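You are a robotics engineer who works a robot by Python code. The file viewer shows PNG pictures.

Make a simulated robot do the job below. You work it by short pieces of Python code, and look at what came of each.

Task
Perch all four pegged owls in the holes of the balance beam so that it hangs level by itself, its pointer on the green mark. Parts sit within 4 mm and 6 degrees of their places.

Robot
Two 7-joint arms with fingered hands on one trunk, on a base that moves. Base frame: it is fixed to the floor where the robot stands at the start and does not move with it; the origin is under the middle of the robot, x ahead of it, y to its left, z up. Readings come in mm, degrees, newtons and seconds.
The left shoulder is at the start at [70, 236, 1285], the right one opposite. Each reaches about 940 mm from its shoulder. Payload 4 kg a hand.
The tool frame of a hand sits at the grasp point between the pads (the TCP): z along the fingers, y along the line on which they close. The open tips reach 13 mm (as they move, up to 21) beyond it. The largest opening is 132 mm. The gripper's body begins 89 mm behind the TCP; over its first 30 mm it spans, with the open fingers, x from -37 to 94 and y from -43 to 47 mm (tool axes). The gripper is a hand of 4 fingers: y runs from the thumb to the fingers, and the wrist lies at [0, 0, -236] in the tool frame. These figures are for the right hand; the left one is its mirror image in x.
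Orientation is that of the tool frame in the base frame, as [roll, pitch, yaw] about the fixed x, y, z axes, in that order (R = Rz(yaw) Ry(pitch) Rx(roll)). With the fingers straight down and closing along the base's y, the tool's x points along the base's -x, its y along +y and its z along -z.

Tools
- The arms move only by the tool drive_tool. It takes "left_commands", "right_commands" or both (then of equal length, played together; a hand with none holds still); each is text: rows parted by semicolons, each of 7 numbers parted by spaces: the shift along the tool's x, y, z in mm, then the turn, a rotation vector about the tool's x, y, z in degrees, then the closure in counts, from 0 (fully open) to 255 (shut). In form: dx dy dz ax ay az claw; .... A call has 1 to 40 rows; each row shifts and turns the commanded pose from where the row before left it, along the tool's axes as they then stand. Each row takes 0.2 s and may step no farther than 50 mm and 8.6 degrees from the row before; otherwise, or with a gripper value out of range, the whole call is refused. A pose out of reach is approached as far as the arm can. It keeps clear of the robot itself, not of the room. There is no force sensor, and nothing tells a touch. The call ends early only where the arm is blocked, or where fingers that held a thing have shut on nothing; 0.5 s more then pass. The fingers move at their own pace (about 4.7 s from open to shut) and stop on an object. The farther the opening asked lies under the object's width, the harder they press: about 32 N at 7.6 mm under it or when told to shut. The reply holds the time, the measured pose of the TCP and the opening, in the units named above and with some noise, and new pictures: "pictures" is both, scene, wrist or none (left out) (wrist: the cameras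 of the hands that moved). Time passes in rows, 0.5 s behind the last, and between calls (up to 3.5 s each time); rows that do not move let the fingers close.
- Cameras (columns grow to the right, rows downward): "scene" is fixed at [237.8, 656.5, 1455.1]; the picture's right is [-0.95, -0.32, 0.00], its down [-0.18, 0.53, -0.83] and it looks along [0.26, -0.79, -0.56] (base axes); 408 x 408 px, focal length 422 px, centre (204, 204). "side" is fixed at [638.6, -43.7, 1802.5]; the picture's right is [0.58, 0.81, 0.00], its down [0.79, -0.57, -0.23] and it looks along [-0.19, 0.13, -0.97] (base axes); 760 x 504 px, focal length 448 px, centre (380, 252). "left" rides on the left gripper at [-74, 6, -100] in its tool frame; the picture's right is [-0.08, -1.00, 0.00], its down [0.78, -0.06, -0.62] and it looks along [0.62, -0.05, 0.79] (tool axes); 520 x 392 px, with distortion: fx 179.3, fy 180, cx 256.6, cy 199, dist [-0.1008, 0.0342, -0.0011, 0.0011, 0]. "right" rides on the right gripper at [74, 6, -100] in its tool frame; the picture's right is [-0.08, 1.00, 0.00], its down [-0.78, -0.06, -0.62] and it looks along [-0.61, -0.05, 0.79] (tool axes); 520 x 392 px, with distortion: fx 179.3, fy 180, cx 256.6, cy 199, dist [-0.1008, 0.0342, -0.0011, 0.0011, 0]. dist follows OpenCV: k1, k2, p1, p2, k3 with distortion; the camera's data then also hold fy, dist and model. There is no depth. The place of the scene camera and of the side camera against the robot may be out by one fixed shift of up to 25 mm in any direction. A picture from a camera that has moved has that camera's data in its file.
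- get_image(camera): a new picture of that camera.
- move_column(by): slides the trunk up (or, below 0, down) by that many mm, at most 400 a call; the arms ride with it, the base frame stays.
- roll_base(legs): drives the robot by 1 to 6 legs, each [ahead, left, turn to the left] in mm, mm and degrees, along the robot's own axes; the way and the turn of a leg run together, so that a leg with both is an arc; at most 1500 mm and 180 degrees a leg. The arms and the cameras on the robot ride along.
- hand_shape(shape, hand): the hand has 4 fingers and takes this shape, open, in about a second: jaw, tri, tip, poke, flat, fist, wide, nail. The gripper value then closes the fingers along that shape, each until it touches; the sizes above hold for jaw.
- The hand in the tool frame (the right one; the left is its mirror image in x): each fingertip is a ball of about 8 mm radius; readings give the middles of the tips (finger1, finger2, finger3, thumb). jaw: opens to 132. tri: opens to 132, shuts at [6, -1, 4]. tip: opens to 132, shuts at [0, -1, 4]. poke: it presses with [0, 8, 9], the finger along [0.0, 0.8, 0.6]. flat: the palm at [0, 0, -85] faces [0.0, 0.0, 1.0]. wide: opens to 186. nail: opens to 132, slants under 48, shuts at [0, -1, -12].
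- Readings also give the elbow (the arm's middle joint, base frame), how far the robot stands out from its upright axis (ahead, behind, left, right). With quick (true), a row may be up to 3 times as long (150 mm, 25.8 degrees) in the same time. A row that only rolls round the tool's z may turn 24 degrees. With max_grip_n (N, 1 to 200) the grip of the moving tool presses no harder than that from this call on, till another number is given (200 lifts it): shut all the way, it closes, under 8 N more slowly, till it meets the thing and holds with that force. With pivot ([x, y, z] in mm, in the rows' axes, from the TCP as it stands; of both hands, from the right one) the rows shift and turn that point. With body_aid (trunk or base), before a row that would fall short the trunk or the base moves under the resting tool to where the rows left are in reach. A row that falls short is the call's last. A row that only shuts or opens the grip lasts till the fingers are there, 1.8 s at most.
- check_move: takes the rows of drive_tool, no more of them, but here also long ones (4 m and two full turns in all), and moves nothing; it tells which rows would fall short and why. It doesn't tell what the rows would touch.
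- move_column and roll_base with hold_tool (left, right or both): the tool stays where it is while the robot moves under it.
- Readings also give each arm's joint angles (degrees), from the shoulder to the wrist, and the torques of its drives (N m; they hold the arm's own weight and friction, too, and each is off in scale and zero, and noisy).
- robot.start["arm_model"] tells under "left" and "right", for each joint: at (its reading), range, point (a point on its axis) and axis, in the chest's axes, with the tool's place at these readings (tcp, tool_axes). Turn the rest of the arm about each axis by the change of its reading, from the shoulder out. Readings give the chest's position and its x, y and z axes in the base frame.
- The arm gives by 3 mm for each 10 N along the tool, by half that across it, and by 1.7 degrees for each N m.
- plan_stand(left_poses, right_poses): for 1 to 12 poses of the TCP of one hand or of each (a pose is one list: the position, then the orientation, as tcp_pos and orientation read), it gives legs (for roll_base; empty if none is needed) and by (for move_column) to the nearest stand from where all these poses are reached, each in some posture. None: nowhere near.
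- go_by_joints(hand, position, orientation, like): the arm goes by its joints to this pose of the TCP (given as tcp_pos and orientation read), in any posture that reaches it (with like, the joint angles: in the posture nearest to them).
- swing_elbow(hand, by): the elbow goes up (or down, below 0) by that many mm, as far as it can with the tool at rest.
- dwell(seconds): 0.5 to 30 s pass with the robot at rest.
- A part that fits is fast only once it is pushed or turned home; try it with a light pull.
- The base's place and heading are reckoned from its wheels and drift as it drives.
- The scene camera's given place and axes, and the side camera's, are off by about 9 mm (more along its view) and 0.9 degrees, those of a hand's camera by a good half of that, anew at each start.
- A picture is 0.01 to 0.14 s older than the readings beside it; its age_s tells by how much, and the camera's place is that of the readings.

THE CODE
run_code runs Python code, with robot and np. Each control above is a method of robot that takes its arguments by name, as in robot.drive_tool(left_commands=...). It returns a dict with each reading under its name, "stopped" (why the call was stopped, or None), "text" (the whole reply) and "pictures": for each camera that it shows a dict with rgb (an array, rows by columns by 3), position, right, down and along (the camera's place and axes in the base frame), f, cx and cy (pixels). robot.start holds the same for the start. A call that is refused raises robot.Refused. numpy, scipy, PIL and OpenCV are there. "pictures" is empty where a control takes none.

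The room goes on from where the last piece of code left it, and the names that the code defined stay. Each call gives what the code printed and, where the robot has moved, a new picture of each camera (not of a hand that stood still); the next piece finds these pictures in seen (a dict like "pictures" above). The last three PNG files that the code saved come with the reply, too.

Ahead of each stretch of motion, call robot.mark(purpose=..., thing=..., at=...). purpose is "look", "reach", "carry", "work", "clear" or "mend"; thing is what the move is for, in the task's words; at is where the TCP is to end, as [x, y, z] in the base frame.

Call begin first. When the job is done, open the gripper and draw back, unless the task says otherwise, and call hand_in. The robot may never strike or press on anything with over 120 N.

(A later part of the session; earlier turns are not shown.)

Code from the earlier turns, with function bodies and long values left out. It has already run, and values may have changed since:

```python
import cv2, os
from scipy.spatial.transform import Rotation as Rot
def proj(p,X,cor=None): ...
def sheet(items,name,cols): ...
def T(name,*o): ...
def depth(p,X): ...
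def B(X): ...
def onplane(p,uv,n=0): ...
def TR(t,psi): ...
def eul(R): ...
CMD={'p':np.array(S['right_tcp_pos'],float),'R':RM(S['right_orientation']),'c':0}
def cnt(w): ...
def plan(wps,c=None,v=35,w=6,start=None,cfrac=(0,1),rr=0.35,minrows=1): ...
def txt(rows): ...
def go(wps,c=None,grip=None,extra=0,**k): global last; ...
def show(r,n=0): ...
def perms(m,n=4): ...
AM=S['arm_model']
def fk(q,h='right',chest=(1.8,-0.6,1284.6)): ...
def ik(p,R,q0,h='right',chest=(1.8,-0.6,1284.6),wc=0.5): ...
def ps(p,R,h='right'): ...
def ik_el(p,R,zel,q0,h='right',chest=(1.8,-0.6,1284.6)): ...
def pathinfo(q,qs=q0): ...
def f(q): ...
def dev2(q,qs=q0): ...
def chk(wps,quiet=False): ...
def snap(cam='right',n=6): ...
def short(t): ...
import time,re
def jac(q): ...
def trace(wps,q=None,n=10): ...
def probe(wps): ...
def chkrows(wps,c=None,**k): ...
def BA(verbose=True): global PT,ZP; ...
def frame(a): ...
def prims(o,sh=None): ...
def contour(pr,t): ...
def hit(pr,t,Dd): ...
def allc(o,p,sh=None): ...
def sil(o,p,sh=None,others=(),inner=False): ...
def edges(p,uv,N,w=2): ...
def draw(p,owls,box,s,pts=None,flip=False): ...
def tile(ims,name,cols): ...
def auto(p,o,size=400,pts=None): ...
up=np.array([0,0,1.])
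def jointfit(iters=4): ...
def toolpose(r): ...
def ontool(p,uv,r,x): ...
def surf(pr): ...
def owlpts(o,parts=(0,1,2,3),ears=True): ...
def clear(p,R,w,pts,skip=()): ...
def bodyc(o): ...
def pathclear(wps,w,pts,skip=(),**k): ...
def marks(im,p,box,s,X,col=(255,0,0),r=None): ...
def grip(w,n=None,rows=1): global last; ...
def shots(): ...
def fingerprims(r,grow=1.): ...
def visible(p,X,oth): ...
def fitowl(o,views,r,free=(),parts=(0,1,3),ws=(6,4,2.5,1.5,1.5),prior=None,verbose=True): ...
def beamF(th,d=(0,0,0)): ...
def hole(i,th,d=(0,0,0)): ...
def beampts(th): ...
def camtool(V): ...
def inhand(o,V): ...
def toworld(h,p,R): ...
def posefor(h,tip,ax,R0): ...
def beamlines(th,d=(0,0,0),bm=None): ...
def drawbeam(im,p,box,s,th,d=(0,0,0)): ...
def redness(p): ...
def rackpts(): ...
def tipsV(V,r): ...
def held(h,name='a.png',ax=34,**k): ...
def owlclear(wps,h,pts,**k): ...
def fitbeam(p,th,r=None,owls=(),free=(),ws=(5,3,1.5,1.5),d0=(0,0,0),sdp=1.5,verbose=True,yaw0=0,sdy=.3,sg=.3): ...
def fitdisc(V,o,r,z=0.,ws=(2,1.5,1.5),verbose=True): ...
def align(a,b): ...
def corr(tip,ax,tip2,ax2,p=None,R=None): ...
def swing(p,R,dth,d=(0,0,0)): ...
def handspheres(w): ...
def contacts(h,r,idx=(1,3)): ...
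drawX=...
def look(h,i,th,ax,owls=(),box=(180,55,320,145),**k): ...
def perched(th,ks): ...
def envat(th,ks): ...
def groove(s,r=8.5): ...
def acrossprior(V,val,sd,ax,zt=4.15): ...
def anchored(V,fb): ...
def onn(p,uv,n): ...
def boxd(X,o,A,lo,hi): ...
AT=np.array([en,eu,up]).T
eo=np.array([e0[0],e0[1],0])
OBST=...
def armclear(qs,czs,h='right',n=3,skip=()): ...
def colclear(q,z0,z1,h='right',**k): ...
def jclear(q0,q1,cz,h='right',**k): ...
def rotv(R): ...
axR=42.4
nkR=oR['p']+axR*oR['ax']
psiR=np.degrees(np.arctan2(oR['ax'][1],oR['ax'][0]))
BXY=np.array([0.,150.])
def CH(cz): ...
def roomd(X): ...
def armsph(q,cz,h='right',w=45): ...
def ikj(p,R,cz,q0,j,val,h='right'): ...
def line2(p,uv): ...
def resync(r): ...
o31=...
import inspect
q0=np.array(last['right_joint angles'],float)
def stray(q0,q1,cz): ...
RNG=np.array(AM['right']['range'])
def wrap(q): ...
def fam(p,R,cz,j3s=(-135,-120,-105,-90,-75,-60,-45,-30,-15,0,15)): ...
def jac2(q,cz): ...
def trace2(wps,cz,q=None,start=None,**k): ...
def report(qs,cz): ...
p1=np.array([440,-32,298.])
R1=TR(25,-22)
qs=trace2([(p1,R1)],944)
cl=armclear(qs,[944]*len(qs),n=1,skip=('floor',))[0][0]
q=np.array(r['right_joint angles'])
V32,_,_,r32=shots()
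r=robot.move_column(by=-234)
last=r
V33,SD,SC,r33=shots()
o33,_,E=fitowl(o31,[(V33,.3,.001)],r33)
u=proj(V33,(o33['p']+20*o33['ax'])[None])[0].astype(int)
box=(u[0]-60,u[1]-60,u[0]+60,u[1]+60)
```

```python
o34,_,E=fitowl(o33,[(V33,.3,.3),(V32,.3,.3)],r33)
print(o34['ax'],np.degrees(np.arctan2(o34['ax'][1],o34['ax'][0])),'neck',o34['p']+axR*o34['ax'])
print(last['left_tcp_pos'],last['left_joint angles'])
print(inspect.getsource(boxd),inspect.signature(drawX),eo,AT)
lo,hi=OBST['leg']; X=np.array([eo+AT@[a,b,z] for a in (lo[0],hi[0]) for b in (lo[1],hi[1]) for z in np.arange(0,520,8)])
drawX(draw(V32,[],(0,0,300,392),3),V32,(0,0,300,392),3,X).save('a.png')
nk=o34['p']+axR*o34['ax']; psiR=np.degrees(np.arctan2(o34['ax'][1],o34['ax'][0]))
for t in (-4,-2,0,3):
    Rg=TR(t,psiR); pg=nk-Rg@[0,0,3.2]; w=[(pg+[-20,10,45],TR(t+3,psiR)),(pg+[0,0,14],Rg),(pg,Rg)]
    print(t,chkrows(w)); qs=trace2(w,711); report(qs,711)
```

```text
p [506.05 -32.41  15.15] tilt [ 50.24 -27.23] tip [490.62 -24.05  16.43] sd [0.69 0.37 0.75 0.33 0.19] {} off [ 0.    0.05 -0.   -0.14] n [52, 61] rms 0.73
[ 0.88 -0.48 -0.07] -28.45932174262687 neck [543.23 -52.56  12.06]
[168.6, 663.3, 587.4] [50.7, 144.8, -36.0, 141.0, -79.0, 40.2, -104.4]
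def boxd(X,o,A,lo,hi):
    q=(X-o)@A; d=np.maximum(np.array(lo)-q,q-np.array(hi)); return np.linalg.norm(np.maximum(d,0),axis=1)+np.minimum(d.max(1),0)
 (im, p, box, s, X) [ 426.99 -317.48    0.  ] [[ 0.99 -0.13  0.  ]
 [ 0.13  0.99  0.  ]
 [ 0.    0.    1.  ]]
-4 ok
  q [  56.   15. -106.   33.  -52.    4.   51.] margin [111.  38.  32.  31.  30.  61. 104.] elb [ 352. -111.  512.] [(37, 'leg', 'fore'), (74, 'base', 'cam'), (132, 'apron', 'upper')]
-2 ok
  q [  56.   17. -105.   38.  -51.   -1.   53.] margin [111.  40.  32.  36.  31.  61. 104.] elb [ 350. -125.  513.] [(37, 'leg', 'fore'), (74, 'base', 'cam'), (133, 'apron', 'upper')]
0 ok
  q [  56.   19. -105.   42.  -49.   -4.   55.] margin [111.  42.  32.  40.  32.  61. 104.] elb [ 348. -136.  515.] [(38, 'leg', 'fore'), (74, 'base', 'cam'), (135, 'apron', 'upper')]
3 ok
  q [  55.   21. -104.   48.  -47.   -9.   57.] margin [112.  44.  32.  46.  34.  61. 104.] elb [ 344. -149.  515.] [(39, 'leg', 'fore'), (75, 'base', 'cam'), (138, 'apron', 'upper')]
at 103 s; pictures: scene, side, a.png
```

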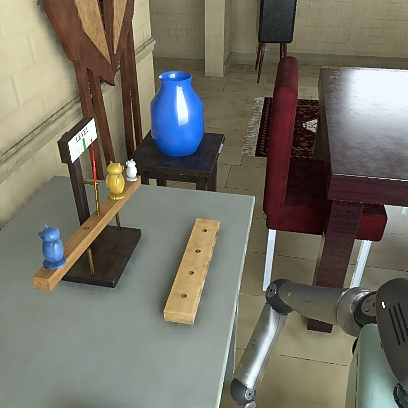

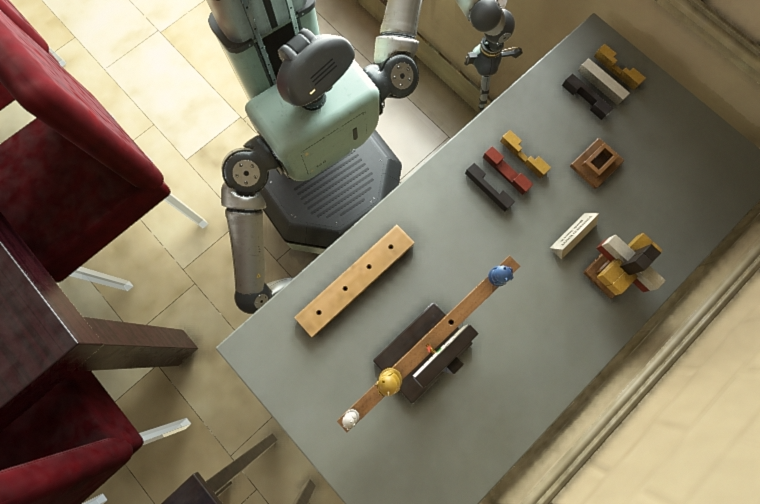

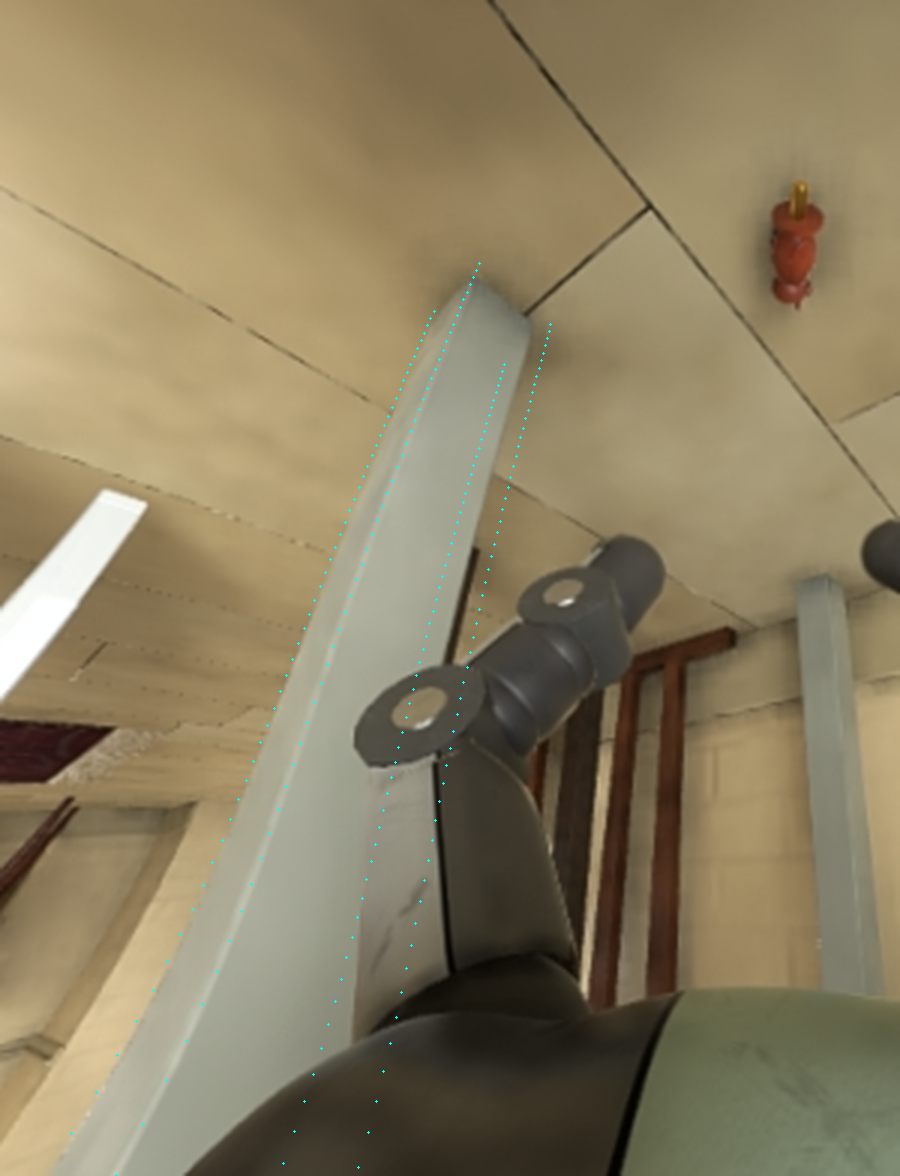

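```python
fw=np.array([np.cos(np.radians(psiR)),np.sin(np.radians(psiR)),0]); T0=-2; TT=48
Rg=TR(T0,psiR); pg=nk-Rg@[0,-.5,3.2]
wA=[(pg-22*fw+45*up,TR(T0+3,psiR)),(pg+14*up,Rg),(pg,Rg)]
wS=[(pg-14*fw+24*up,TR(20,psiR)),(pg-37*fw+42*up,TR(36,psiR)),(pg-66*fw+52*up,TR(TT,psiR))]
qA=trace2(wA,711); qS=trace2(wS,711,qA[-1],dict(p=pg,R=Rg,c=0)); print(short(chk(wA+wS,True))); report(qS,711)
h3,u3=hole(3,-8.35)
for pr,psi in (((335,-20,310),35),((335,-20,310),55),((350,-110,260),30),((350,-110,260),50),((360,-170,330),35),((360,-170,330),55)):
    pr=np.array(pr,float); wR=[(np.array([440,-30,150.]),TR(TT,psiR+25)),(pr,TR(TT,psi))]
    print('==',pr,psi,short(chk(wA+wS+wR,True))); qR=trace2(wR,711,qS[-1],dict(p=wS[-1][0],R=wS[-1][1],c=0)); report(qR,711); print('  col',colclear(qR[-1],711,1285))
    for cz in (1111,1285):
        s=pr+(cz-711)*up; wC=[(np.r_[s[:2]+[10,0],max(900,s[2]+20)],TR(TT,psi)),(np.array([560,70,1015.]),TR(TT,5)),(h3+70*u3,TR(TT,-5))]
        qC=trace2(wC,cz,qR[-1],dict(p=s,R=TR(TT,psi),c=0)); report(qC,cz)
```

```text
ok
  q [  52.   23. -122.   84.  -25.  -77.   73.] margin [114.  41.  25.  38.  34.  38.  99.] elb [ 324. -164.  497.] [(52, 'leg', 'fore'), (58, 'base', 'wr'), (146, 'apron', 'upper')]
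== [335. -20. 310.] 35 ok
  q [  72.  -47. -220.  144.  -11. -112.  132.] margin [ 83. -24. -73.   0.  60.   3.  40.] elb [304. 188. 612.] [(-8, 'apron', 'upper'), (38, 'leg', 'upper'), (42, 'top', 'upper')]
  col [(-3, 'top', 'upper'), (21, 'apron', 'upper'), (92, 'base', 'f1c')]
  q [  88.  -55. -271.   91. -134. -157.  339.] margin [  78.  -48. -124.  -20.  -50.  -42. -167.] elb [ 297.  214. 1106.] [(-69, 'bal', 'f3c'), (19, 'top', 't3'), (47, 'apron', 't3')]
  q [  63.  -49. -281.   81. -153. -152.  356.] margin [  87.  -49. -134.   -3.  -69.  -37. -184.] elb [ 300.  189. 1178.] [(-69, 'bal', 'f3c'), (55, 'top', 't3'), (120, 'apron', 't3')]
== [335. -20. 310.] 55 ok
  q [  53.  -47. -246.  138.  -20. -126.  141.] margin [ 85. -26. -99.   6.  60. -11.  31.] elb [270. 182. 546.] [(2, 'apron', 'upper'), (38, 'leg', 'upper'), (51, 'top', 'upper')]
  col [(17, 'top', 't3'), (42, 'apron', 't3'), (92, 'base', 'f1c')]
  q [  68.  -51. -303.   94. -121. -146.  345.] margin [ 100.  -46. -156.  -12.  -37.  -34. -173.] elb [ 300.  201. 1038.] [(-69, 'bal', 'f3c'), (11, 'top', 't3'), (39, 'apron', 't3')]
  q [  51.  -45. -305.   83. -145. -144.  366.] margin [ 103.  -47. -158.    1.  -61.  -29. -194.] elb [ 288.  174. 1131.] [(-69, 'bal', 'f3c'), (51, 'top', 't3'), (116, 'apron', 't3')]
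== [ 350. -110.  260.] 30 ok
  q [  55.  -36. -238.  131.   -4. -114.  135.] margin [ 86. -15. -91.  13.  60.   1.  37.] elb [306. 128. 526.] [(6, 'apron', 'upper'), (39, 'leg', 'upper'), (55, 'top', 'upper')]
  col [(2, 'top', 'upper'), (27, 'apron', 'upper'), (96, 'leg', 'tP')]
  q [  65.  -50. -308.   94. -119. -144.  345.] margin [ 103.  -42. -161.  -14.  -35.  -29. -173.] elb [ 301.  196. 1028.] [(-69, 'bal', 'f3c'), (17, 'top', 't3'), (45, 'apron', 't3')]
  q [  47.  -43. -312.   84. -143. -141.  369.] margin [  97.  -45. -165.   -0.  -59.  -26. -197.] elb [ 286.  165. 1117.] [(-69, 'bal', 'f3c'), (25, 'top', 't3'), (79, 'apron', 't3')]
== [ 350. -110.  260.] 50 ok
  q [  42.  -32. -255.  124.  -10. -125.  139.] margin [  86.  -18. -108.   20.   60.  -10.   33.] elb [273. 108. 476.] [(10, 'apron', 'upper'), (38, 'leg', 'upper'), (57, 'base', 'wr')]
  col [(16, 'top', 't3'), (41, 'apron', 't3'), (81, 'leg', 'tP')]
  q [  52.  -38. -335.   98. -100. -129.  346.] margin [ 108.  -37. -188.   -8.  -16.  -38. -174.] elb [312. 149. 958.] [(-69, 'bal', 'f3c'), (8, 'top', 't3'), (36, 'apron', 't3')]
  q [  38.  -30. -338.   86. -133. -128.  383.] margin [  84.  -43. -191.    2.  -49.  -17. -211.] elb [ 284.  113. 1064.] [(-69, 'bal', 'f3c'), (16, 'top', 't3'), (73, 'apron', 't3')]
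== [ 360. -170.  330.] 35 ok
  q [  49.  -26. -254.  132.   -9. -130.  149.] margin [  84.  -16. -107.   12.   60.  -15.   23.] elb [313.  75. 494.] [(0, 'apron', 'upper'), (39, 'leg', 'upper'), (48, 'top', 'upper')]
  col [(2, 'top', 'upper'), (27, 'apron', 'upper'), (60, 'leg', 'tD')]
  q [  52.  -39. -332.   98. -102. -131.  347.] margin [ 111.  -36. -185.   -8.  -18.  -34. -175.] elb [310. 155. 964.] [(-69, 'bal', 'f3c'), (15, 'top', 't3'), (43, 'apron', 't3')]
  q [  41.  -36. -328.   85. -137. -134.  378.] margin [  90.  -41. -181.    1.  -53.  -19. -206.] elb [ 283.  137. 1082.] [(-69, 'bal', 'f3c'), (71, 'top', 't3'), (136, 'apron', 't3')]
== [ 360. -170.  330.] 55 ok
  q [  42.  -21. -265.  123.  -12. -140.  146.] margin [  85.  -18. -118.   17.   60.  -25.   26.] elb [296.  42. 462.] [(4, 'apron', 'upper'), (38, 'leg', 'upper'), (53, 'top', 'upper')]
  col [(12, 'top', 't3'), (37, 'apron', 't3'), (42, 'leg', 'tP')]
  q [  46.  -27. -350.  102.  -82. -120.  342.] margin [ 102.  -30. -203.   -4.    2.  -45. -170.] elb [320.  98. 917.] [(-69, 'bal', 'f3c'), (6, 'top', 't3'), (35, 'apron', 't3')]
  q [  37.  -19. -355.   88. -127. -117.  394.] margin [  79.  -39. -208.    4.  -43.  -26. -222.] elb [ 294.   57. 1040.] [(-69, 'bal', 'f3c'), (69, 'top', 't3'), (133, 'apron', 't3')]
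at 103 s; pictures: scene, side
```

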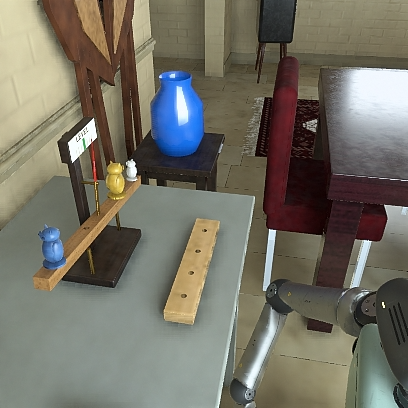

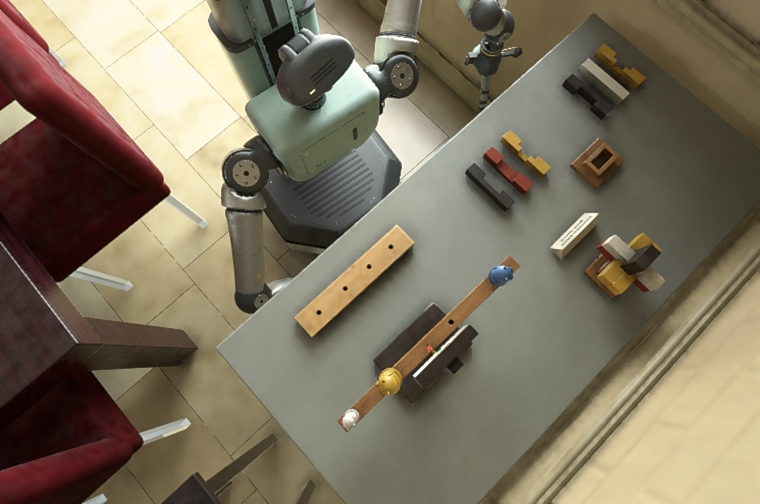

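```python
_m=AM['right']; _P=np.array(_m['point'],float); _A=np.array(_m['axis'],float); _A/=np.linalg.norm(_A,axis=1)[:,None]; _at=np.array(_m['at'],float)
_K=[np.array([[0,-a[2],a[1]],[a[2],0,-a[0]],[-a[1],a[0],0]]) for a in _A]; _K2=[k@k for k in _K]; _I=np.eye(3)
_u,_s,_v=np.linalg.svd(np.array(_m['tool_axes']).T); _TA=_u@_v; _tcp=np.array(_m['tcp'],float)
def jac3(q,cz):
    R=_I; t=np.array(CH(cz),float); pts=np.empty((7,3)); ax=np.empty((7,3)); d=np.radians(q-_at); s=np.sin(d); c=1-np.cos(d)
    for i in range(7):
        pts[i]=R@_P[i]+t; ax[i]=R@_A[i]; R=R@(_I+s[i]*_K[i]+c[i]*_K2[i]); t=pts[i]-R@_P[i]
    a=R@_tcp+t; return a,R@_TA,np.r_[np.cross(ax,a-pts).T*np.pi/180,5*ax.T],pts
def trace3(wps,cz,q,p0,R0,v=22,w=4):
    q=np.array(q,float); out=[]; Tt=0
    for p1,R1 in wps:
        rv=cv2.Rodrigues(R1@R0.T)[0].ravel(); ang=np.degrees(np.linalg.norm(rv)); L=np.linalg.norm(p1-p0); n=int(np.ceil(max(L/v,ang/w,.1))); Tt+=max(L/40,ang/7)*.2
        for s in np.arange(1,n+1)/n:
            p=p0+(p1-p0)*s; R=cv2.Rodrigues(rv*s)[0]@R0
            a,b,J,_=jac3(q,cz); q=q+J.T@np.linalg.solve(J@J.T,np.r_[p-a,5*np.degrees(cv2.Rodrigues(R@b.T)[0].ravel())]); out.append(q)
        p0,R0=p1,R1
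    return np.array(out),Tt
_HS=handspheres(20)[0][::2]; _HS=np.r_[_HS,handspheres(20)[0][[i for i,l in enumerate(handspheres(20)[1]) if l in('palm','box','cam','neck','wrist')]],[[0,0,4,20]],[[23,103,-12,9]],[[-23,103,-12,9]]]
_s10=np.linspace(0,1,7)[:,None]
def sph3(q,cz):
    a,b,_,pts=jac3(q,cz); o=[np.c_[pts[i]+(pts[j]-pts[i])*_s10,r0+(r1-r0)*_s10] for i,j,r0,r1 in((1,3,62,58),(3,4,55,48),(4,5,48,56))]
    return np.concatenate(o+[np.c_[a+_HS[:,:3]@b.T,_HS[:,3]]])
def cl3(Sx,keys):
    return {k:(boxd(Sx[:,:3],eo,AT,*OBST[k])-Sx[:,3]).min() for k in keys}
def based(Sx):
    r=np.hypot(Sx[:,0]-BXY[0],Sx[:,1]-BXY[1]); return (np.maximum(r-290,Sx[:,2]-240)-Sx[:,3]).min()
def way(x,cz2):
    TT=x[0]; s1=pg+x[1]*fw+x[2]*np.cross(up,fw)+x[3]*up
    wS=[(pg-14*fw+24*up,TR(T0+(TT-T0)*.42,psiR)),(s1,TR(TT,psiR+x[4]))]
    wR=[(x[5:8],TR(TT,x[8])),(x[9:12],TR(TT,x[12]))]; s=x[9:12]+(cz2-711)*up
    wC=[(np.r_[s[:2]+[10,0],max(900,s[2]+20)],TR(TT,x[13])),(np.array([520,x[14],1020.]),TR(TT,x[15])),(h3+72*u3,TR(TT,-5))]
    return wS,wR,wC,s
def evalway(x,cz2,verb=False):
    wS,wR,wC,s=way(x,cz2)
    q1,t1=trace3(wS+wR,711,qA[-1],pg,Rg); q2,t2=trace3(wC,cz2,q1[-1],s,wR[-1][1]); qs=np.r_[q1,q2]
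    m=np.minimum(qs-RNG[:,0],RNG[:,1]-qs).min(0)
    S1=np.concatenate([sph3(q,711) for q in q1[::2]]); c1=cl3(S1,('leg','apron','top','dining','dleg')); c1['base']=based(S1)+15
    S0=sph3(q1[-1],711); S2=np.concatenate([S0+[0,0,dz,0] for dz in np.arange(0,cz2-710,40)]); c2=cl3(S2,('top','apron','dining'))
    S3=np.concatenate([sph3(q,cz2) for q in q2[::3]]); c3=cl3(S3,('top',))
    cs=np.array(list(c1.values())+list(c2.values())+list(c3.values()))
    cost=t1+t2+(np.maximum(0,np.array([12,16,14,8,14,12,12])-m)**1.3).sum()*.1+(np.maximum(0,40-cs)**1.3).sum()*.05+np.abs(np.diff(qs,axis=0)).sum()*.002+.02*abs(x[0]-50)
    if verb: print('cost %.2f t %.1f %.1f'%(cost,t1,t2),x.round(0),'\n  margin',m.round(0),q1[-1].round(0),jac3(q1[-1],711)[3][3].round(0),q2[-1].round(0),'\n  ',[{k:int(v) for k,v in c.items()} for c in (c1,c2,c3)])
    return cost
lo_=np.array([35,-70,-10,55,0, 330,-100,80,-20, 250,-200,150,10, 0,0,-10.]); hi_=np.array([70,20,40,90,25, 560,250,400,100, 380,330,400,110, 110,160,40.])
rng=np.random.default_rng(0); WAY={}
t0=time.time()
for cz2 in (1285,):
    mu=np.array([50,-20,15,70,15, 450,100,220,55, 310,150,320,80, 70,100,15.]); sg=(hi_-lo_)*.2
    for it in range(14):
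        X=np.clip(mu+sg*rng.standard_normal((60,16)),lo_,hi_); X[0]=mu; c=np.array([evalway(x,cz2) for x in X]); e=X[np.argsort(c)[:10]]; mu=e.mean(0); sg=.4*sg+.6*e.std(0)+(hi_-lo_)*.004
    WAY[cz2]=e[0]; evalway(e[0],cz2,True); wS,wR,wC,s=way(e[0],cz2); print(short(chk(wA+wS+wR,True)),time.time()-t0)
```

```text
cost 9.24 t 3.8 2.7 [ 35.  -6.   5.  71.  20. 496. -10. 365.  27. 300. -88. 298.  62.  74.  24.  32.] 
  margin [60. 43. 12.  5. 19. 66. 93.] [  95.  104. -134.  137.  -34.   -5.  -44.] [  13. -396.  684.] [ 104.   20. -112.   95.  -65.  -23.   79.] 
   [{'leg': 42, 'apron': 55, 'top': 81, 'dining': 128, 'dleg': 143, 'base': 67}, {'top': 54, 'apron': 79, 'dining': 144}, {'top': 80}]
ok 12.056544065475464
at 103 s; pictures: scene, side
```

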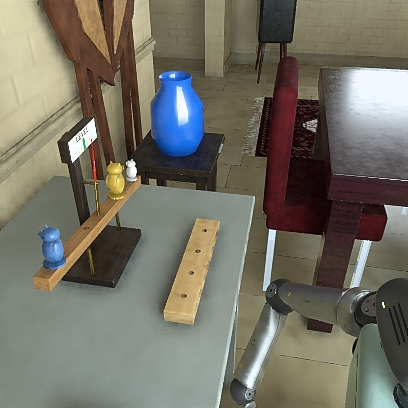

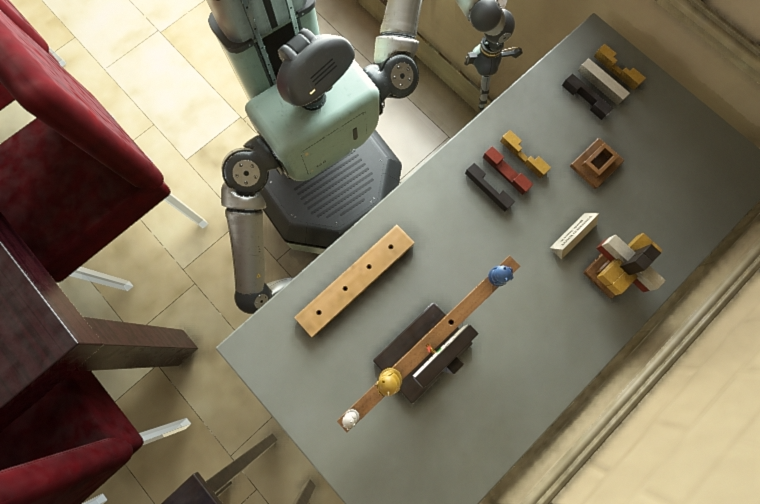

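```python
qnow=np.array(last['right_joint angles'],float); qA0=qA.copy()
def opt(cz2,mu,its=14,n=60):
    sg=(hi_-lo_)*.2
    for it in range(its):
        X=np.clip(mu+sg*rng.standard_normal((n,16)),lo_,hi_); X[0]=mu; c=np.array([evalway(x,cz2) for x in X]); e=X[np.argsort(c)[:n//6]]; mu=e.mean(0); sg=.4*sg+.6*e.std(0)+(hi_-lo_)*.004
    return e[0]
t0=time.time(); lo_[0]=42
for j3 in (-70,-45):
    qe=qnow.copy()
    for v in np.linspace(qnow[2],j3,12): qe,e=ikj(CMD['p'],CMD['R'],711,qe,2,v)
    qA,_=trace3(wA,711,qe,CMD['p'],CMD['R']); print('j3',j3,qe.round(0),jac3(qe,711)[3][3].round(0)); report(qA,711)
    for cz2 in (1111,1285):
        x=opt(cz2,np.array([50,-10,10,70,15, 450,0,220,30, 330,-60,280,60, 50,60,15.])); WAY[j3,cz2]=x; evalway(x,cz2,True)
print(time.time()-t0)
```

```text
j3 -70 [ 19.  41. -70.  96. -15. -64.  18.] [ 175. -258.  449.]
  q [ 36.  16. -38.  36. -53. -46.   8.] margin [ 82.  39.  87.  34.  19.  52. 146.] elb [ 291. -128.  450.] [(57, 'leg', 'fore'), (87, 'base', 'cam'), (208, 'apron', 'upper')]
cost 12.97 t 4.8 3.9 [  50.  -25.    8.   67.   15.  464.   24.  208.   43.  299. -148.  271.   99.   82.   19.   40.] 
  margin [46. 35. 12.  4.  9. 56. 85.] [  91.   86. -135.  104.  -41.   41.  -82.] [ 122. -398.  690.] [ 120.   21. -108.  105.  -74.  -25.   87.] 
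   [{'leg': 62, 'apron': 183, 'top': 193, 'dining': 128, 'dleg': 143, 'base': 51}, {'top': 45, 'apron': 63, 'dining': 128}, {'top': 39}]
cost 8.57 t 3.5 2.5 [ 50. -20.  27.  76.  14. 462. -36. 242.  22. 328. -83. 303.  54.  60.   5.  34.] 
  margin [80. 42. 17.  6. 12. 54. 95.] [  70.  101. -126.  132.   -3.    5.  -47.] [  28. -399.  708.] [ 88.  24. -98. 102. -72. -52.  77.] 
   [{'leg': 65, 'apron': 199, 'top': 213, 'dining': 130, 'dleg': 145, 'base': 48}, {'top': 42, 'apron': 67, 'dining': 139}, {'top': 62}]
j3 -45 [ -2.  30. -45.  97.  10. -65. -26.] [  85. -209.  400.]
  q [ 22.   5.  -4.  49. -23. -71. -37.] margin [ 63.  27. 111.  47.  58.  35. 135.] elb [229. -83. 401.] [(86, 'base', 'cam'), (89, 'leg', 'fore'), (224, 'chairback', 'upper')]
cost 20.82 t 4.9 3.9 [  46.   -0.    9.   71.   14.  457.   28.  168.   49.  287. -159.  338.  105.  104.   23.   35.] 
  margin [ 73.  29.  78.   6. -18.  45.  85.] [ 30.  93. -59. 112. -60.  39. -87.] [  92. -401.  710.] [  93.   21.  -69.   97. -102.  -41.   78.] 
   [{'leg': 49, 'apron': 134, 'top': 163, 'dining': 128, 'dleg': 143, 'base': 47}, {'top': 38, 'apron': 64, 'dining': 128}, {'top': 47}]
cost 7.95 t 3.4 2.6 [  54.   10.    6.   74.   20.  449.  -53.  214.   22.  330. -104.  293.   51.   57.    6.   38.] 
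  margin [ 64.  29.  78.   8.  27.  34. 128.] [ -2.  98. -69. 127.  19.  10. -44.] [  84. -401.  731.] [ 47.  25. -50. 105. -53. -81.  19.] 
   [{'leg': 90, 'apron': 256, 'top': 253, 'dining': 129, 'dleg': 144, 'base': 47}, {'top': 43, 'apron': 68, 'dining': 130}, {'top': 59}]
45.82096791267395
at 103 s; pictures: none, as the robot has not moved
```

```python
def way2(x,cz2):
    TT=x[0]; s1=pg+x[1]*fw+x[2]*np.cross(up,fw)+x[3]*up; cz1=711+x[16]
    wS=[(pg-14*fw+24*up,TR(T0+(TT-T0)*.42,psiR)),(s1,TR(TT,psiR+x[4]))]
    wR=[(x[5:8]+x[16]*up,TR(TT,x[8])),(x[9:12]+x[16]*up,TR(TT,x[12]))]; s=x[9:12]+(cz2-711)*up
    wC=[(np.r_[s[:2]+[10,0],max(900,s[2]+20)],TR(TT,x[13])),(np.array([520,x[14],1020.]),TR(TT,x[15])),(h3+72*u3,TR(TT,-5))]
    return wS,wR,wC,s,cz1
def res2(x,cz2,verb=False):
    wS,wR,wC,s,cz1=way2(x,cz2)
    q0_,t0_=trace3(wS,711,qA[-1],pg,Rg); q1,t1=trace3(wR,cz1,q0_[-1],wS[-1][0]+x[16]*up,wS[-1][1]); q2,t2=trace3(wC,cz2,q1[-1],s,wR[-1][1]); qs=np.r_[q0_,q1,q2]
    m=np.minimum(qs-RNG[:,0],RNG[:,1]-qs).min(0); pick=lambda q,n:q[np.linspace(0,len(q)-1,n).astype(int)]
    S1=np.concatenate([sph3(q,711) for q in pick(q0_,4)]+[sph3(q,cz1) for q in pick(q1,12)]); c1=cl3(S1,('leg','apron','top','dining')); c1['base']=based(S1)+15
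    S0=sph3(q1[-1],cz1); S2=np.concatenate([S0+[0,0,dz,0] for dz in np.linspace(0,cz2-cz1,14)]); c2=cl3(S2,('top',))
    S3=np.concatenate([sph3(q,cz2) for q in pick(q2,14)]); c3=cl3(S3,('top',))
    cs=np.array(list(c1.values())+list(c2.values())+list(c3.values())); trav=np.abs(np.diff(qs,axis=0)).sum()
    rr=np.r_[np.sqrt(t0_+t1+t2+trav*.003),np.maximum(0,np.array([12,20,16,8,16,12,12])-m)*.13,np.maximum(0,42-cs)*.09,.04*(x[0]-50)]
    if verb: print('cost %.2f t %.1f %.1f %.1f trav %d'%(rr@rr,t0_,t1,t2,trav),x.round(0),'\n  margin',m.round(0),q1[-1].round(0),jac3(q1[-1],cz1)[3][3].round(0),q2[-1].round(0),[{k:int(v) for k,v in c.items()} for c in (c1,c2,c3)])
    return rr
lo2=np.r_[lo_,0]; hi2=np.r_[hi_,260]; hi2[2]=70; hi2[4]=45; lo2[11]=60; lo2[7]=20
def opt2(mu,cz2,fix1=None,its=16,n=48):
    lo,hi=lo2.copy(),hi2.copy()
    if fix1 is not None: lo[16]=hi[16]=fix1
    else: lo[16]=cz2-1111
    sg=(hi-lo)*.13
    for it in range(its):
        X=np.clip(mu+sg*rng.standard_normal((n,17)),lo,hi); X[0]=np.clip(mu,lo,hi); c=np.array([(res2(x,cz2)**2).sum() for x in X]); e=X[np.argsort(c)[:n//5]]; sg=.5*sg+.5*np.sqrt(((e-mu)**2).mean(0)); mu=e.mean(0)
    return e[0]
t0=time.time(); qA=qA0
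for k,mu in enumerate(([50,0,30,75,25, 450,60,120,45, 300,180,300,80, 70,150,25,200],[50,0,30,75,25, 450,0,100,40, 335,-40,150,70, 60,50,25,200])):
    x=opt2(np.array(mu,float),1285); WAY['a',k]=x; res2(x,1285,True)
x=opt2(np.array([50,0,30,75,25, 450,120,220,55, 290,250,330,85, 70,170,25,0.]),1285,0); WAY['a',2]=x; res2(x,1285,True)
print(time.time()-t0)
```

```text
cost 13.05 t 2.0 2.4 2.4 trav 917 [ 42.  12.  -3.  84.  44. 454.  43. 326.  24. 288. 163. 313.  56.  59. 144.  31. 187.] 
  margin [50. 37.  7. -3. 30. 61. 82.] [  73.   44. -139.  145.   21.  -54.  -33.] [ 317. -281.  800.] [ 113.   14. -128.  101.  -54.  -25.   90.] [{'leg': 42, 'apron': 49, 'top': 37, 'dining': 207, 'base': 150}, {'top': 41}, {'top': 71}]
cost 17.31 t 2.0 2.1 2.9 trav 1011 [ 42.   3.  -2.  85.  45. 484. -31. 225.  27. 298. 154. 154.  48.  46.  74.  20. 189.] 
  margin [38. 29. -1. -3. 35. 51. 76.] [  57.   31. -146.  118.   44.  -46.  -36.] [ 314. -219.  712.] [ 120.    6. -140.  102.  -45.  -20.   96.] [{'leg': 43, 'apron': 58, 'top': 45, 'dining': 191, 'base': 94}, {'top': 40}, {'top': 36}]
cost 12.63 t 1.7 3.5 2.8 trav 923 [ 42.  12.  27.  75.  31. 519.  40. 322.  12. 268. 148. 322.  89.  90. 152.  23.   0.] 
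  margin [56. 40. 11.  1. 25. 59. 86.] [  89.   52. -136.  142.  -13.  -19.  -31.] [ 302. -314.  685.] [ 108.   17. -121.  100.  -59.  -29.   86.] [{'leg': 37, 'apron': 58, 'top': 63, 'dining': 171, 'base': 74}, {'top': 35}, {'top': 90}]
29.482938528060913
at 103 s; pictures: none, as the robot has not moved
```

```python
t0=time.time()
for j3 in (-75,-55):
    qe=qnow.copy()
    for v in np.linspace(qnow[2],j3,12): qe,e=ikj(CMD['p'],CMD['R'],711,qe,2,v)
    qA,_=trace3(wA,711,qe,CMD['p'],CMD['R']); print('j3',j3,qe.round(0),jac3(qe,711)[3][3].round(0)); report(qA,711)
    for k,mu in enumerate(([50,0,30,75,25, 450,60,120,45, 300,180,300,80, 70,150,25,200],[50,0,30,75,25, 450,0,100,40, 335,-40,150,70, 60,50,25,200])):
        x=opt2(np.array(mu,float),1285,its=14); WAY[j3,k]=x; res2(x,1285,True)
    x=opt2(np.array([50,0,30,75,25, 450,120,220,55, 290,250,330,85, 70,170,25,0.]),1285,0,its=14); WAY[j3,2]=x; res2(x,1285,True)
print(time.time()-t0)
```

```text
j3 -75 [ 23.  42. -75.  96. -18. -64.  24.] [ 192. -261.  458.]
  q [ 39.  17. -47.  35. -55. -40.  15.] margin [ 86.  40.  82.  33.  18.  53. 139.] elb [ 302. -130.  460.] [(54, 'leg', 'fore'), (87, 'base', 'cam'), (199, 'apron', 'upper')]
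cost 9.13 t 1.6 1.9 2.6 trav 800 [ 44. -19.  38.  75.  24. 427. 102. 177.  24. 286. 220. 254.  55.  69. 150.  24. 191.] 
  margin [71. 44. 24.  2. 16. 60. 93.] [  49.   38. -123.  132.   27.  -54.  -49.] [ 278. -247.  699.] [  97.   22. -106.   99.  -68.  -39.   79.] [{'leg': 62, 'apron': 105, 'top': 96, 'dining': 235, 'base': 87}, {'top': 38}, {'top': 43}]
cost 9.29 t 1.7 1.7 2.3 trav 1004 [ 49. -19.  41.  76.  22. 477. -42. 156.  16. 324. -44. 280.  52.  60.  19.  24. 187.] 
  margin [77. 43. 16.  2. 13. 59. 94.] [  66.   92. -130.  133.    8.   -5.  -47.] [  77. -401.  874.] [  91.   24. -101.  101.  -71.  -49.   78.] [{'leg': 62, 'apron': 124, 'top': 119, 'dining': 143, 'base': 71}, {'top': 41}, {'top': 51}]
cost 9.21 t 1.5 2.4 2.4 trav 777 [ 46. -15.  24.  77.  19. 441. 129. 282.  34. 269. 244. 305.  67.  72. 153.  25.   0.] 
  margin [74. 43. 30.  3. 14. 58. 94.] [  57.   39. -117.  139.    3.  -52.  -35.] [ 304. -251.  542.] [  94.   23. -103.  100.  -70.  -43.   78.] [{'leg': 62, 'apron': 160, 'top': 185, 'dining': 222, 'base': 44}, {'top': 40}, {'top': 72}]
j3 -55 [  6.  36. -55.  97.  -1. -65.  -6.] [ 123. -239.  420.]
  q [ 26.  10. -14.  44. -39. -64. -17.] margin [ 69.  32. 103.  42.  36.  40. 155.] elb [ 250. -107.  416.] [(67, 'leg', 'fore'), (86, 'base', 'cam'), (236, 'apron', 'upper')]
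cost 9.36 t 2.2 2.0 2.4 trav 754 [ 61.   0.  33.  87.  34. 430.  73. 199.  35. 282. 177. 300.  66.  72. 155.  29. 205.] 
  margin [ 79.  34.  48.   3.  44.  36. 110.] [ 28.  62. -99. 136.  13. -19. -62.] [ 158. -345.  747.] [ 55.  33. -72. 109. -16. -79.   3.] [{'leg': 80, 'apron': 159, 'top': 180, 'dining': 175, 'base': 61}, {'top': 41}, {'top': 68}]
cost 8.85 t 2.0 1.4 2.7 trav 890 [ 57.   5.   9.  78.  31. 470. -53. 134.  18. 328. -77. 246.  48.  59.   5.  34. 215.] 
  margin [ 79.  34.  58.   7.  35.  35. 124.] [ 15.  87. -89. 122.  23.   7. -48.] [  85. -398.  880.] [ 51.  28. -59. 106. -49. -80.  23.] [{'leg': 79, 'apron': 188, 'top': 216, 'dining': 149, 'base': 71}, {'top': 43}, {'top': 41}]
cost 9.70 t 2.1 2.3 2.5 trav 772 [ 58.  -4.  40.  79.  33. 444. 107. 290.  43. 266. 221. 306.  75.  77. 156.  30.   0.] 
  margin [ 79.  34.  53.   4.  40.  36. 115.] [ 31.  55. -94. 136.  -1. -25. -57.] [ 186. -321.  520.] [ 55.  30. -65. 107. -44. -79.  23.] [{'leg': 79, 'apron': 248, 'top': 249, 'dining': 203, 'base': 44}, {'top': 41}, {'top': 75}]
49.82918667793274
at 103 s; pictures: none, as the robot has not moved
```

```python
robot.mark(purpose='mend',thing='red owl',at=[round(float(v)) for v in pg])
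r=robot.swing_elbow(hand='right',by=-97); last=r; show(r)
qe=np.array(r['right_joint angles'],float); cz=r['chest position'][2]
if np.linalg.norm(np.array(r['right_tcp_pos'])-CMD['p'])>2: resync(r)
w=[(pg-22*fw+45*up,TR(T0+3,psiR)),(pg+14*up,Rg)]
qs,_=trace3(w,cz,qe,CMD['p'],CMD['R']); report(qs,cz); ok=chkrows(w,v=20,w=4); pc=pathclear(w,38,owlpts(o34)); print(ok,pc)
assert ok=='ok' and pc[0]>3 and armclear(qs,[cz]*len(qs),n=1,skip=('floor',))[0][0]>30
r=go(w,c=cnt(38),v=20,w=4)
V35,SD,SC,r35=shots()
o35,_,E=fitowl(o34,[(V35,.3,.001)],r35); print(o35['ax'],np.degrees(np.arctan2(o35['ax'][1],o35['ax'][0])),'neck',o35['p']+axR*o35['ax'],'camtool',camtool(V35)[0])
u=proj(V35,(o35['p']+20*o35['ax'])[None])[0].astype(int); box=(u[0]-70,u[1]-70,u[0]+70,u[1]+70); draw(V35,[o35],box,6).save('a.png')
```

```text
rows 0 t 104.3 stop None tcp [437.7, -31.4, 63.1] cmd [437.8 -31.6  63.5] dR [-0.05  0.13 -0.04] w 45.0
  tips [[23.1, 101.6, -11.9], [0.2, 31.1, 4.7], [-23.4, 103.6, -12.3], [0.1, -32.4, 4.5]] 
  q [14.4, 39.7, -64.1, 96.6, -10.9, -64.9, 9.6] tau [9.67, 6.4, 5.77, 6.66, 0.64, -0.03, 0.09] elbow [157.4, -253.5, 438.3] chest [1.6, 182.8, 711.5]
  q [ 31.  15. -27.  43. -54. -56.   3.] margin [ 77.  38.  93.  41.  22.  51. 157.] elb [ 270. -131.  436.] [(58, 'leg', 'fore'), (87, 'base', 'cam'), (223, 'apron', 'upper')]
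ok (9.5, 'f2c', [544.0, -52.0, 29.0])
rows 11 t 107.6 stop None tcp [544.7, -51.3, 28.3] cmd [543.56 -52.18  29.26] dR [-0.14 -0.04  0.36] w 38.0
  tips [[23.1, 101.6, -11.9], [-0.3, 27.9, 4.6], [-23.4, 103.6, -12.3], [0.0, -28.9, 4.2]] 
  q [31.3, 14.7, -26.2, 42.5, -53.0, -56.2, 2.1] tau [16.93, 2.73, 3.41, 6.88, -0.14, -0.02, 0.04] elbow [272.8, -126.4, 437.4] chest [2.1, 183.0, 711.5]
p [505.26 -33.31  13.98] tilt [ 50.13 -27.61] tip [489.86 -24.83  14.84] sd [0.05 0.06 0.21 0.18 0.1 ] {} off [ 0. -0.] n [95] rms 0.88
[ 0.87 -0.48 -0.05] -28.846962953991007 neck [542.35 -53.74  11.91] camtool [544.54 -51.97  27.06]
at 108 s; pictures: scene, right, side, a.png
```

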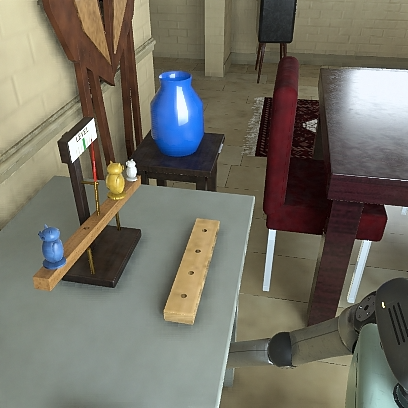

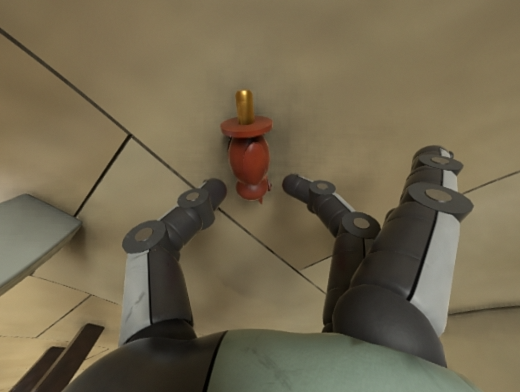

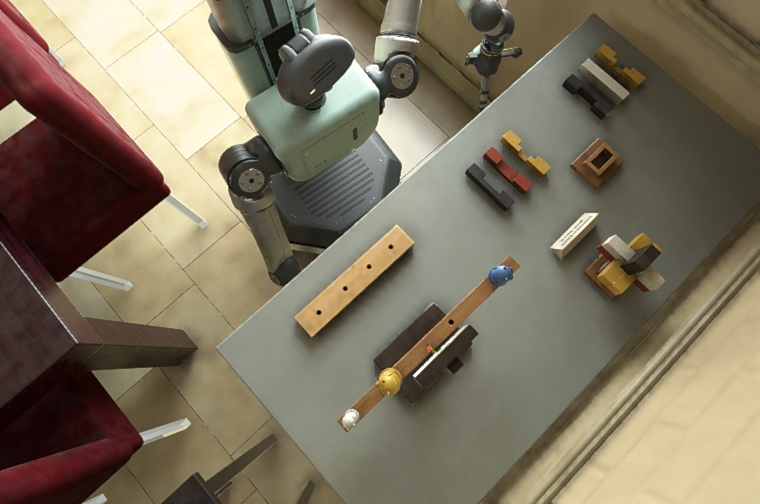

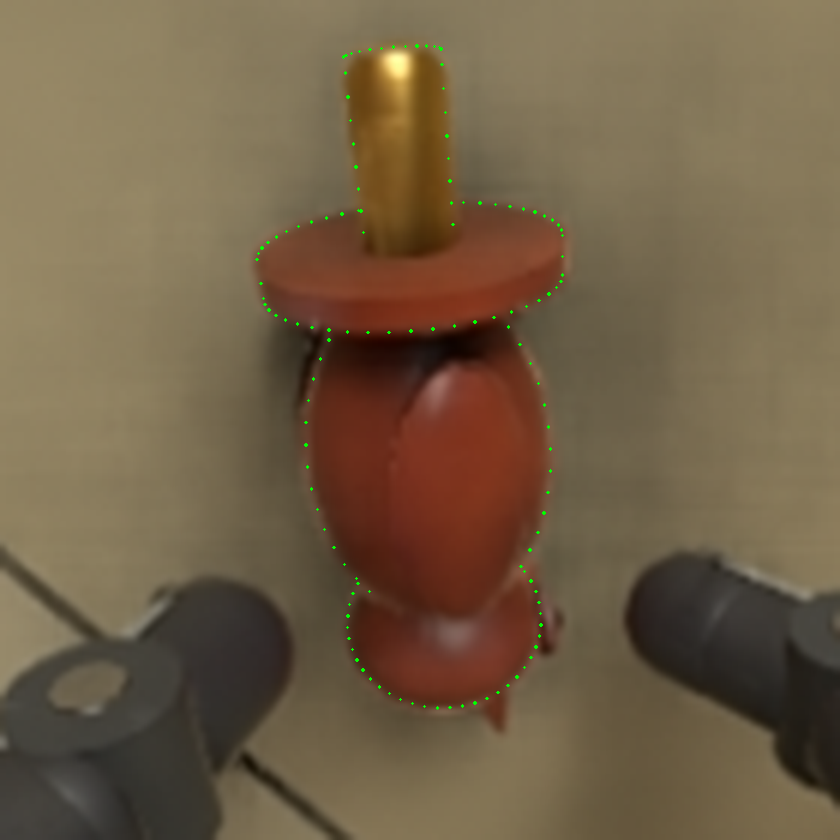

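```python
dip=lambda o,s:[(np.degrees(o['ax'][2])+4.55)/.1]
o35,_,E=fitowl(o35,[(V35,.3,.001)],r35,prior=dip); hR=inhand(o35,V35); nkT=hR['p']+axR*hR['ax']; print(hR,nkT)
dyaw=np.degrees(np.arctan2(hR['ax'][1],-hR['ax'][0])); print('dyaw',dyaw)
nkW=CMD['p']+CMD['R']@nkT; nkW[2]=CMD['p'][2]-15.9
Rg2=TR(T0,psiR+dyaw); pg2=nkW-Rg2@[0,-.5,3.4]; print(pg2-CMD['p'])
r=go([(pg2,Rg2)],c=cnt(31),v=6,w=2)
V36,SD,SC,r36=shots()
o36,_,E=fitowl(o35,[(V36,.3,.001)],r36,prior=dip); hR=inhand(o36,V36); print(hR,hR['p']+axR*hR['ax'],camtool(V36)[0]); contacts(hR,r36)
box=(170,70,340,250); marks(draw(V36,[o36],box,5),V36,box,5,tipsV(V36,r36),r=8).save('a.png')
```

```text
p [505.41 -33.26  15.2 ] tilt [ 49.97 -27.68] tip [490.06 -24.76  16.58] sd [0.06 0.06 0.18 0.1  0.1 ] {} off [0. 0.] n [94] rms 0.97
{'p': array([42.93, -1.95, 13.27]), 'ax': array([-1.  , -0.01,  0.05]), 's': 15.85} [ 0.58 -2.56 15.23]
dyaw -0.8201046738109492
[ -1.84  -1.34 -12.5 ]
rows 4 t 108.9 stop None tcp [542.4, -52.7, 17.0] cmd [541.72 -53.52  16.75] dR [-0.31  0.06  0.09] w 33.3
  tips [[23.3, 99.4, -9.6], [0.2, 23.1, 5.3], [-23.4, 103.6, -12.3], [0.3, -24.8, 3.6]] 
  q [31.7, 14.2, -27.0, 39.7, -50.3, -54.7, 0.6] tau [17.88, 2.72, 3.31, 6.04, 0.06, 0.04, 0.05] elbow [276.5, -124.1, 437.6] chest [2.1, 183.0, 711.5]
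p [505.   -33.31  16.09] tilt [ 49.84 -27.9 ] tip [489.69 -24.74  17.48] sd [0.06 0.05 0.16 0.1  0.1 ] {} off [0. 0.] n [94] rms 1.04
{'p': array([42.32, -0.32,  1.4 ]), 'ax': array([-1.  ,  0.  ,  0.04]), 's': 15.85} [-0.04 -0.31  3.29] [542.11 -53.72  16.05]
  tip 1 axial 42.3 radial 23.5 across 2.0
  tip 3 axial 42.1 radial 24.5 across 0.3
at 109 s; pictures: scene, right, side, a.png
```

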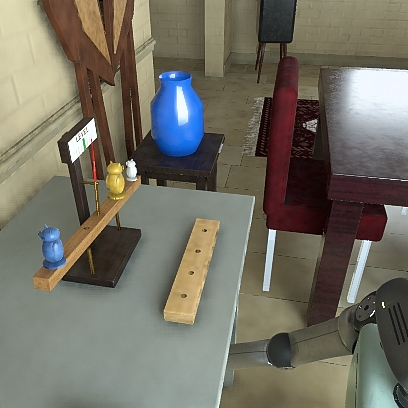

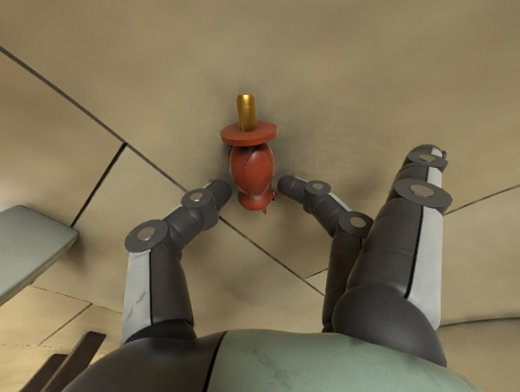

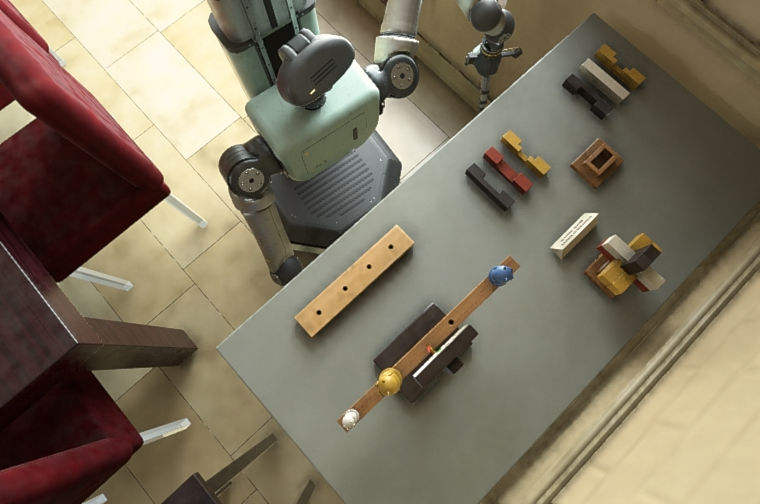

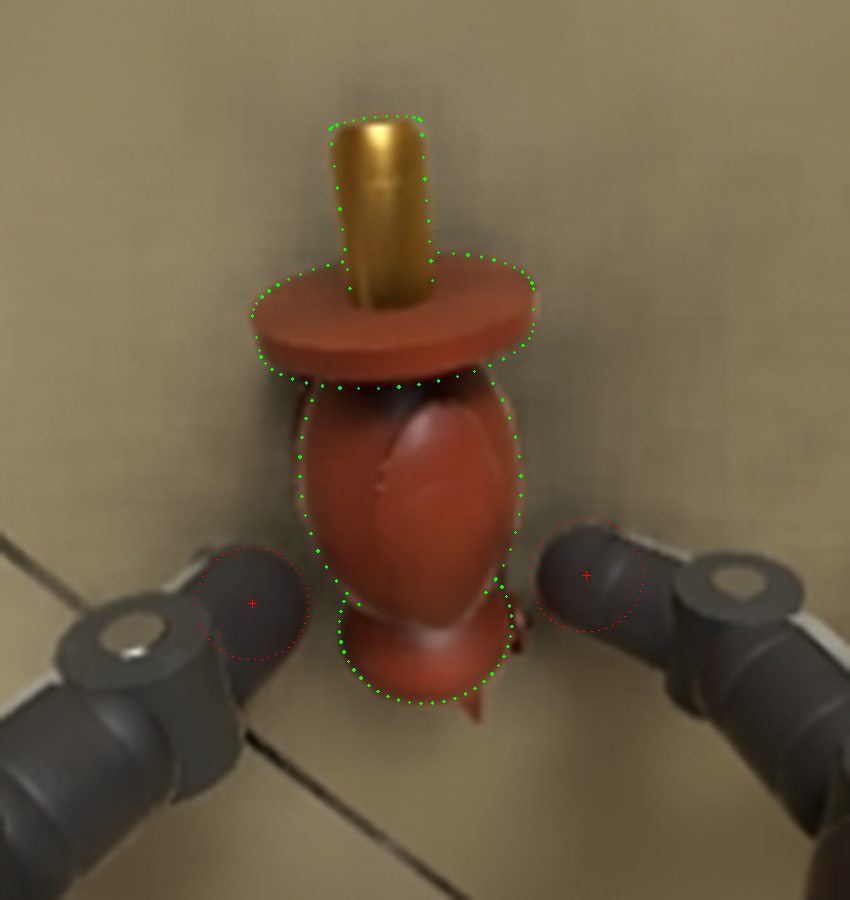

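```python
pg=CMD['p'].copy(); Rg=CMD['R'].copy(); psiR=psiR+dyaw; fw=np.array([np.cos(np.radians(psiR)),np.sin(np.radians(psiR)),0])
qA=np.array([last['right_joint angles']],float); hi2[0]=54; lo2[0]=46; hi2[1]=-20; hi2[4]=22; hi2[2]=30; hi2[3]=80
t0=time.time()
for k,mu in enumerate(([50,-25,20,70,20, 430,80,190,30, 286,200,270,62, 70,150,25,200],[50,-25,20,70,20, 440,30,170,30, 300,100,260,65, 65,100,25,200],[50,-25,20,70,20, 450,-40,140,20, 330,-60,220,50, 58,10,30,200])):
    x=opt2(np.array(mu,float),1285,its=22); WAY['f',k]=x; res2(x,1285,True)
print(time.time()-t0)
```

```text
cost 9.03 t 1.6 2.1 2.5 trav 811 [ 48. -34.  29.  78.  18. 428. 143. 187.  24. 272. 263. 285.  63.  70. 159.  25. 210.] 
  margin [75. 39. 24.  4. 14. 55. 93.] [  52.   34. -122.  134.   22.  -53.  -46.] [ 302. -225.  723.] [  93.   23. -103.  101.  -70.  -47.   79.] [{'leg': 67, 'apron': 78, 'top': 62, 'dining': 263, 'base': 46}, {'top': 39}, {'top': 62}]
cost 9.51 t 1.7 1.7 2.7 trav 911 [ 50. -24.  26.  71.  20. 422.  58. 178.  21. 298. 155. 261.  52.  70. 157.  29. 187.] 
  margin [75. 39. 23.  2. 15. 55. 92.] [  44.   53. -124.  135.   36.  -38.  -60.] [ 219. -314.  719.] [  93.   23. -104.  102.  -69.  -50.   80.] [{'leg': 68, 'apron': 164, 'top': 153, 'dining': 198, 'base': 48}, {'top': 40}, {'top': 41}]
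cost 9.41 t 1.6 1.9 2.4 trav 1027 [ 50. -26.  25.  78.  16. 411.  18. 132.  22. 323. -28. 262.  52.  64.   1.  29. 237.] 
  margin [78. 39. 15.  4. 13. 55. 94.] [  62.   86. -132.  131.   14.   -7.  -48.] [ 106. -398.  907.] [  90.   24. -100.  101.  -71.  -50.   78.] [{'leg': 68, 'apron': 139, 'top': 130, 'dining': 159, 'base': 46}, {'top': 41}, {'top': 45}]
34.65415573120117
at 109 s; pictures: none, as the robot has not moved
```

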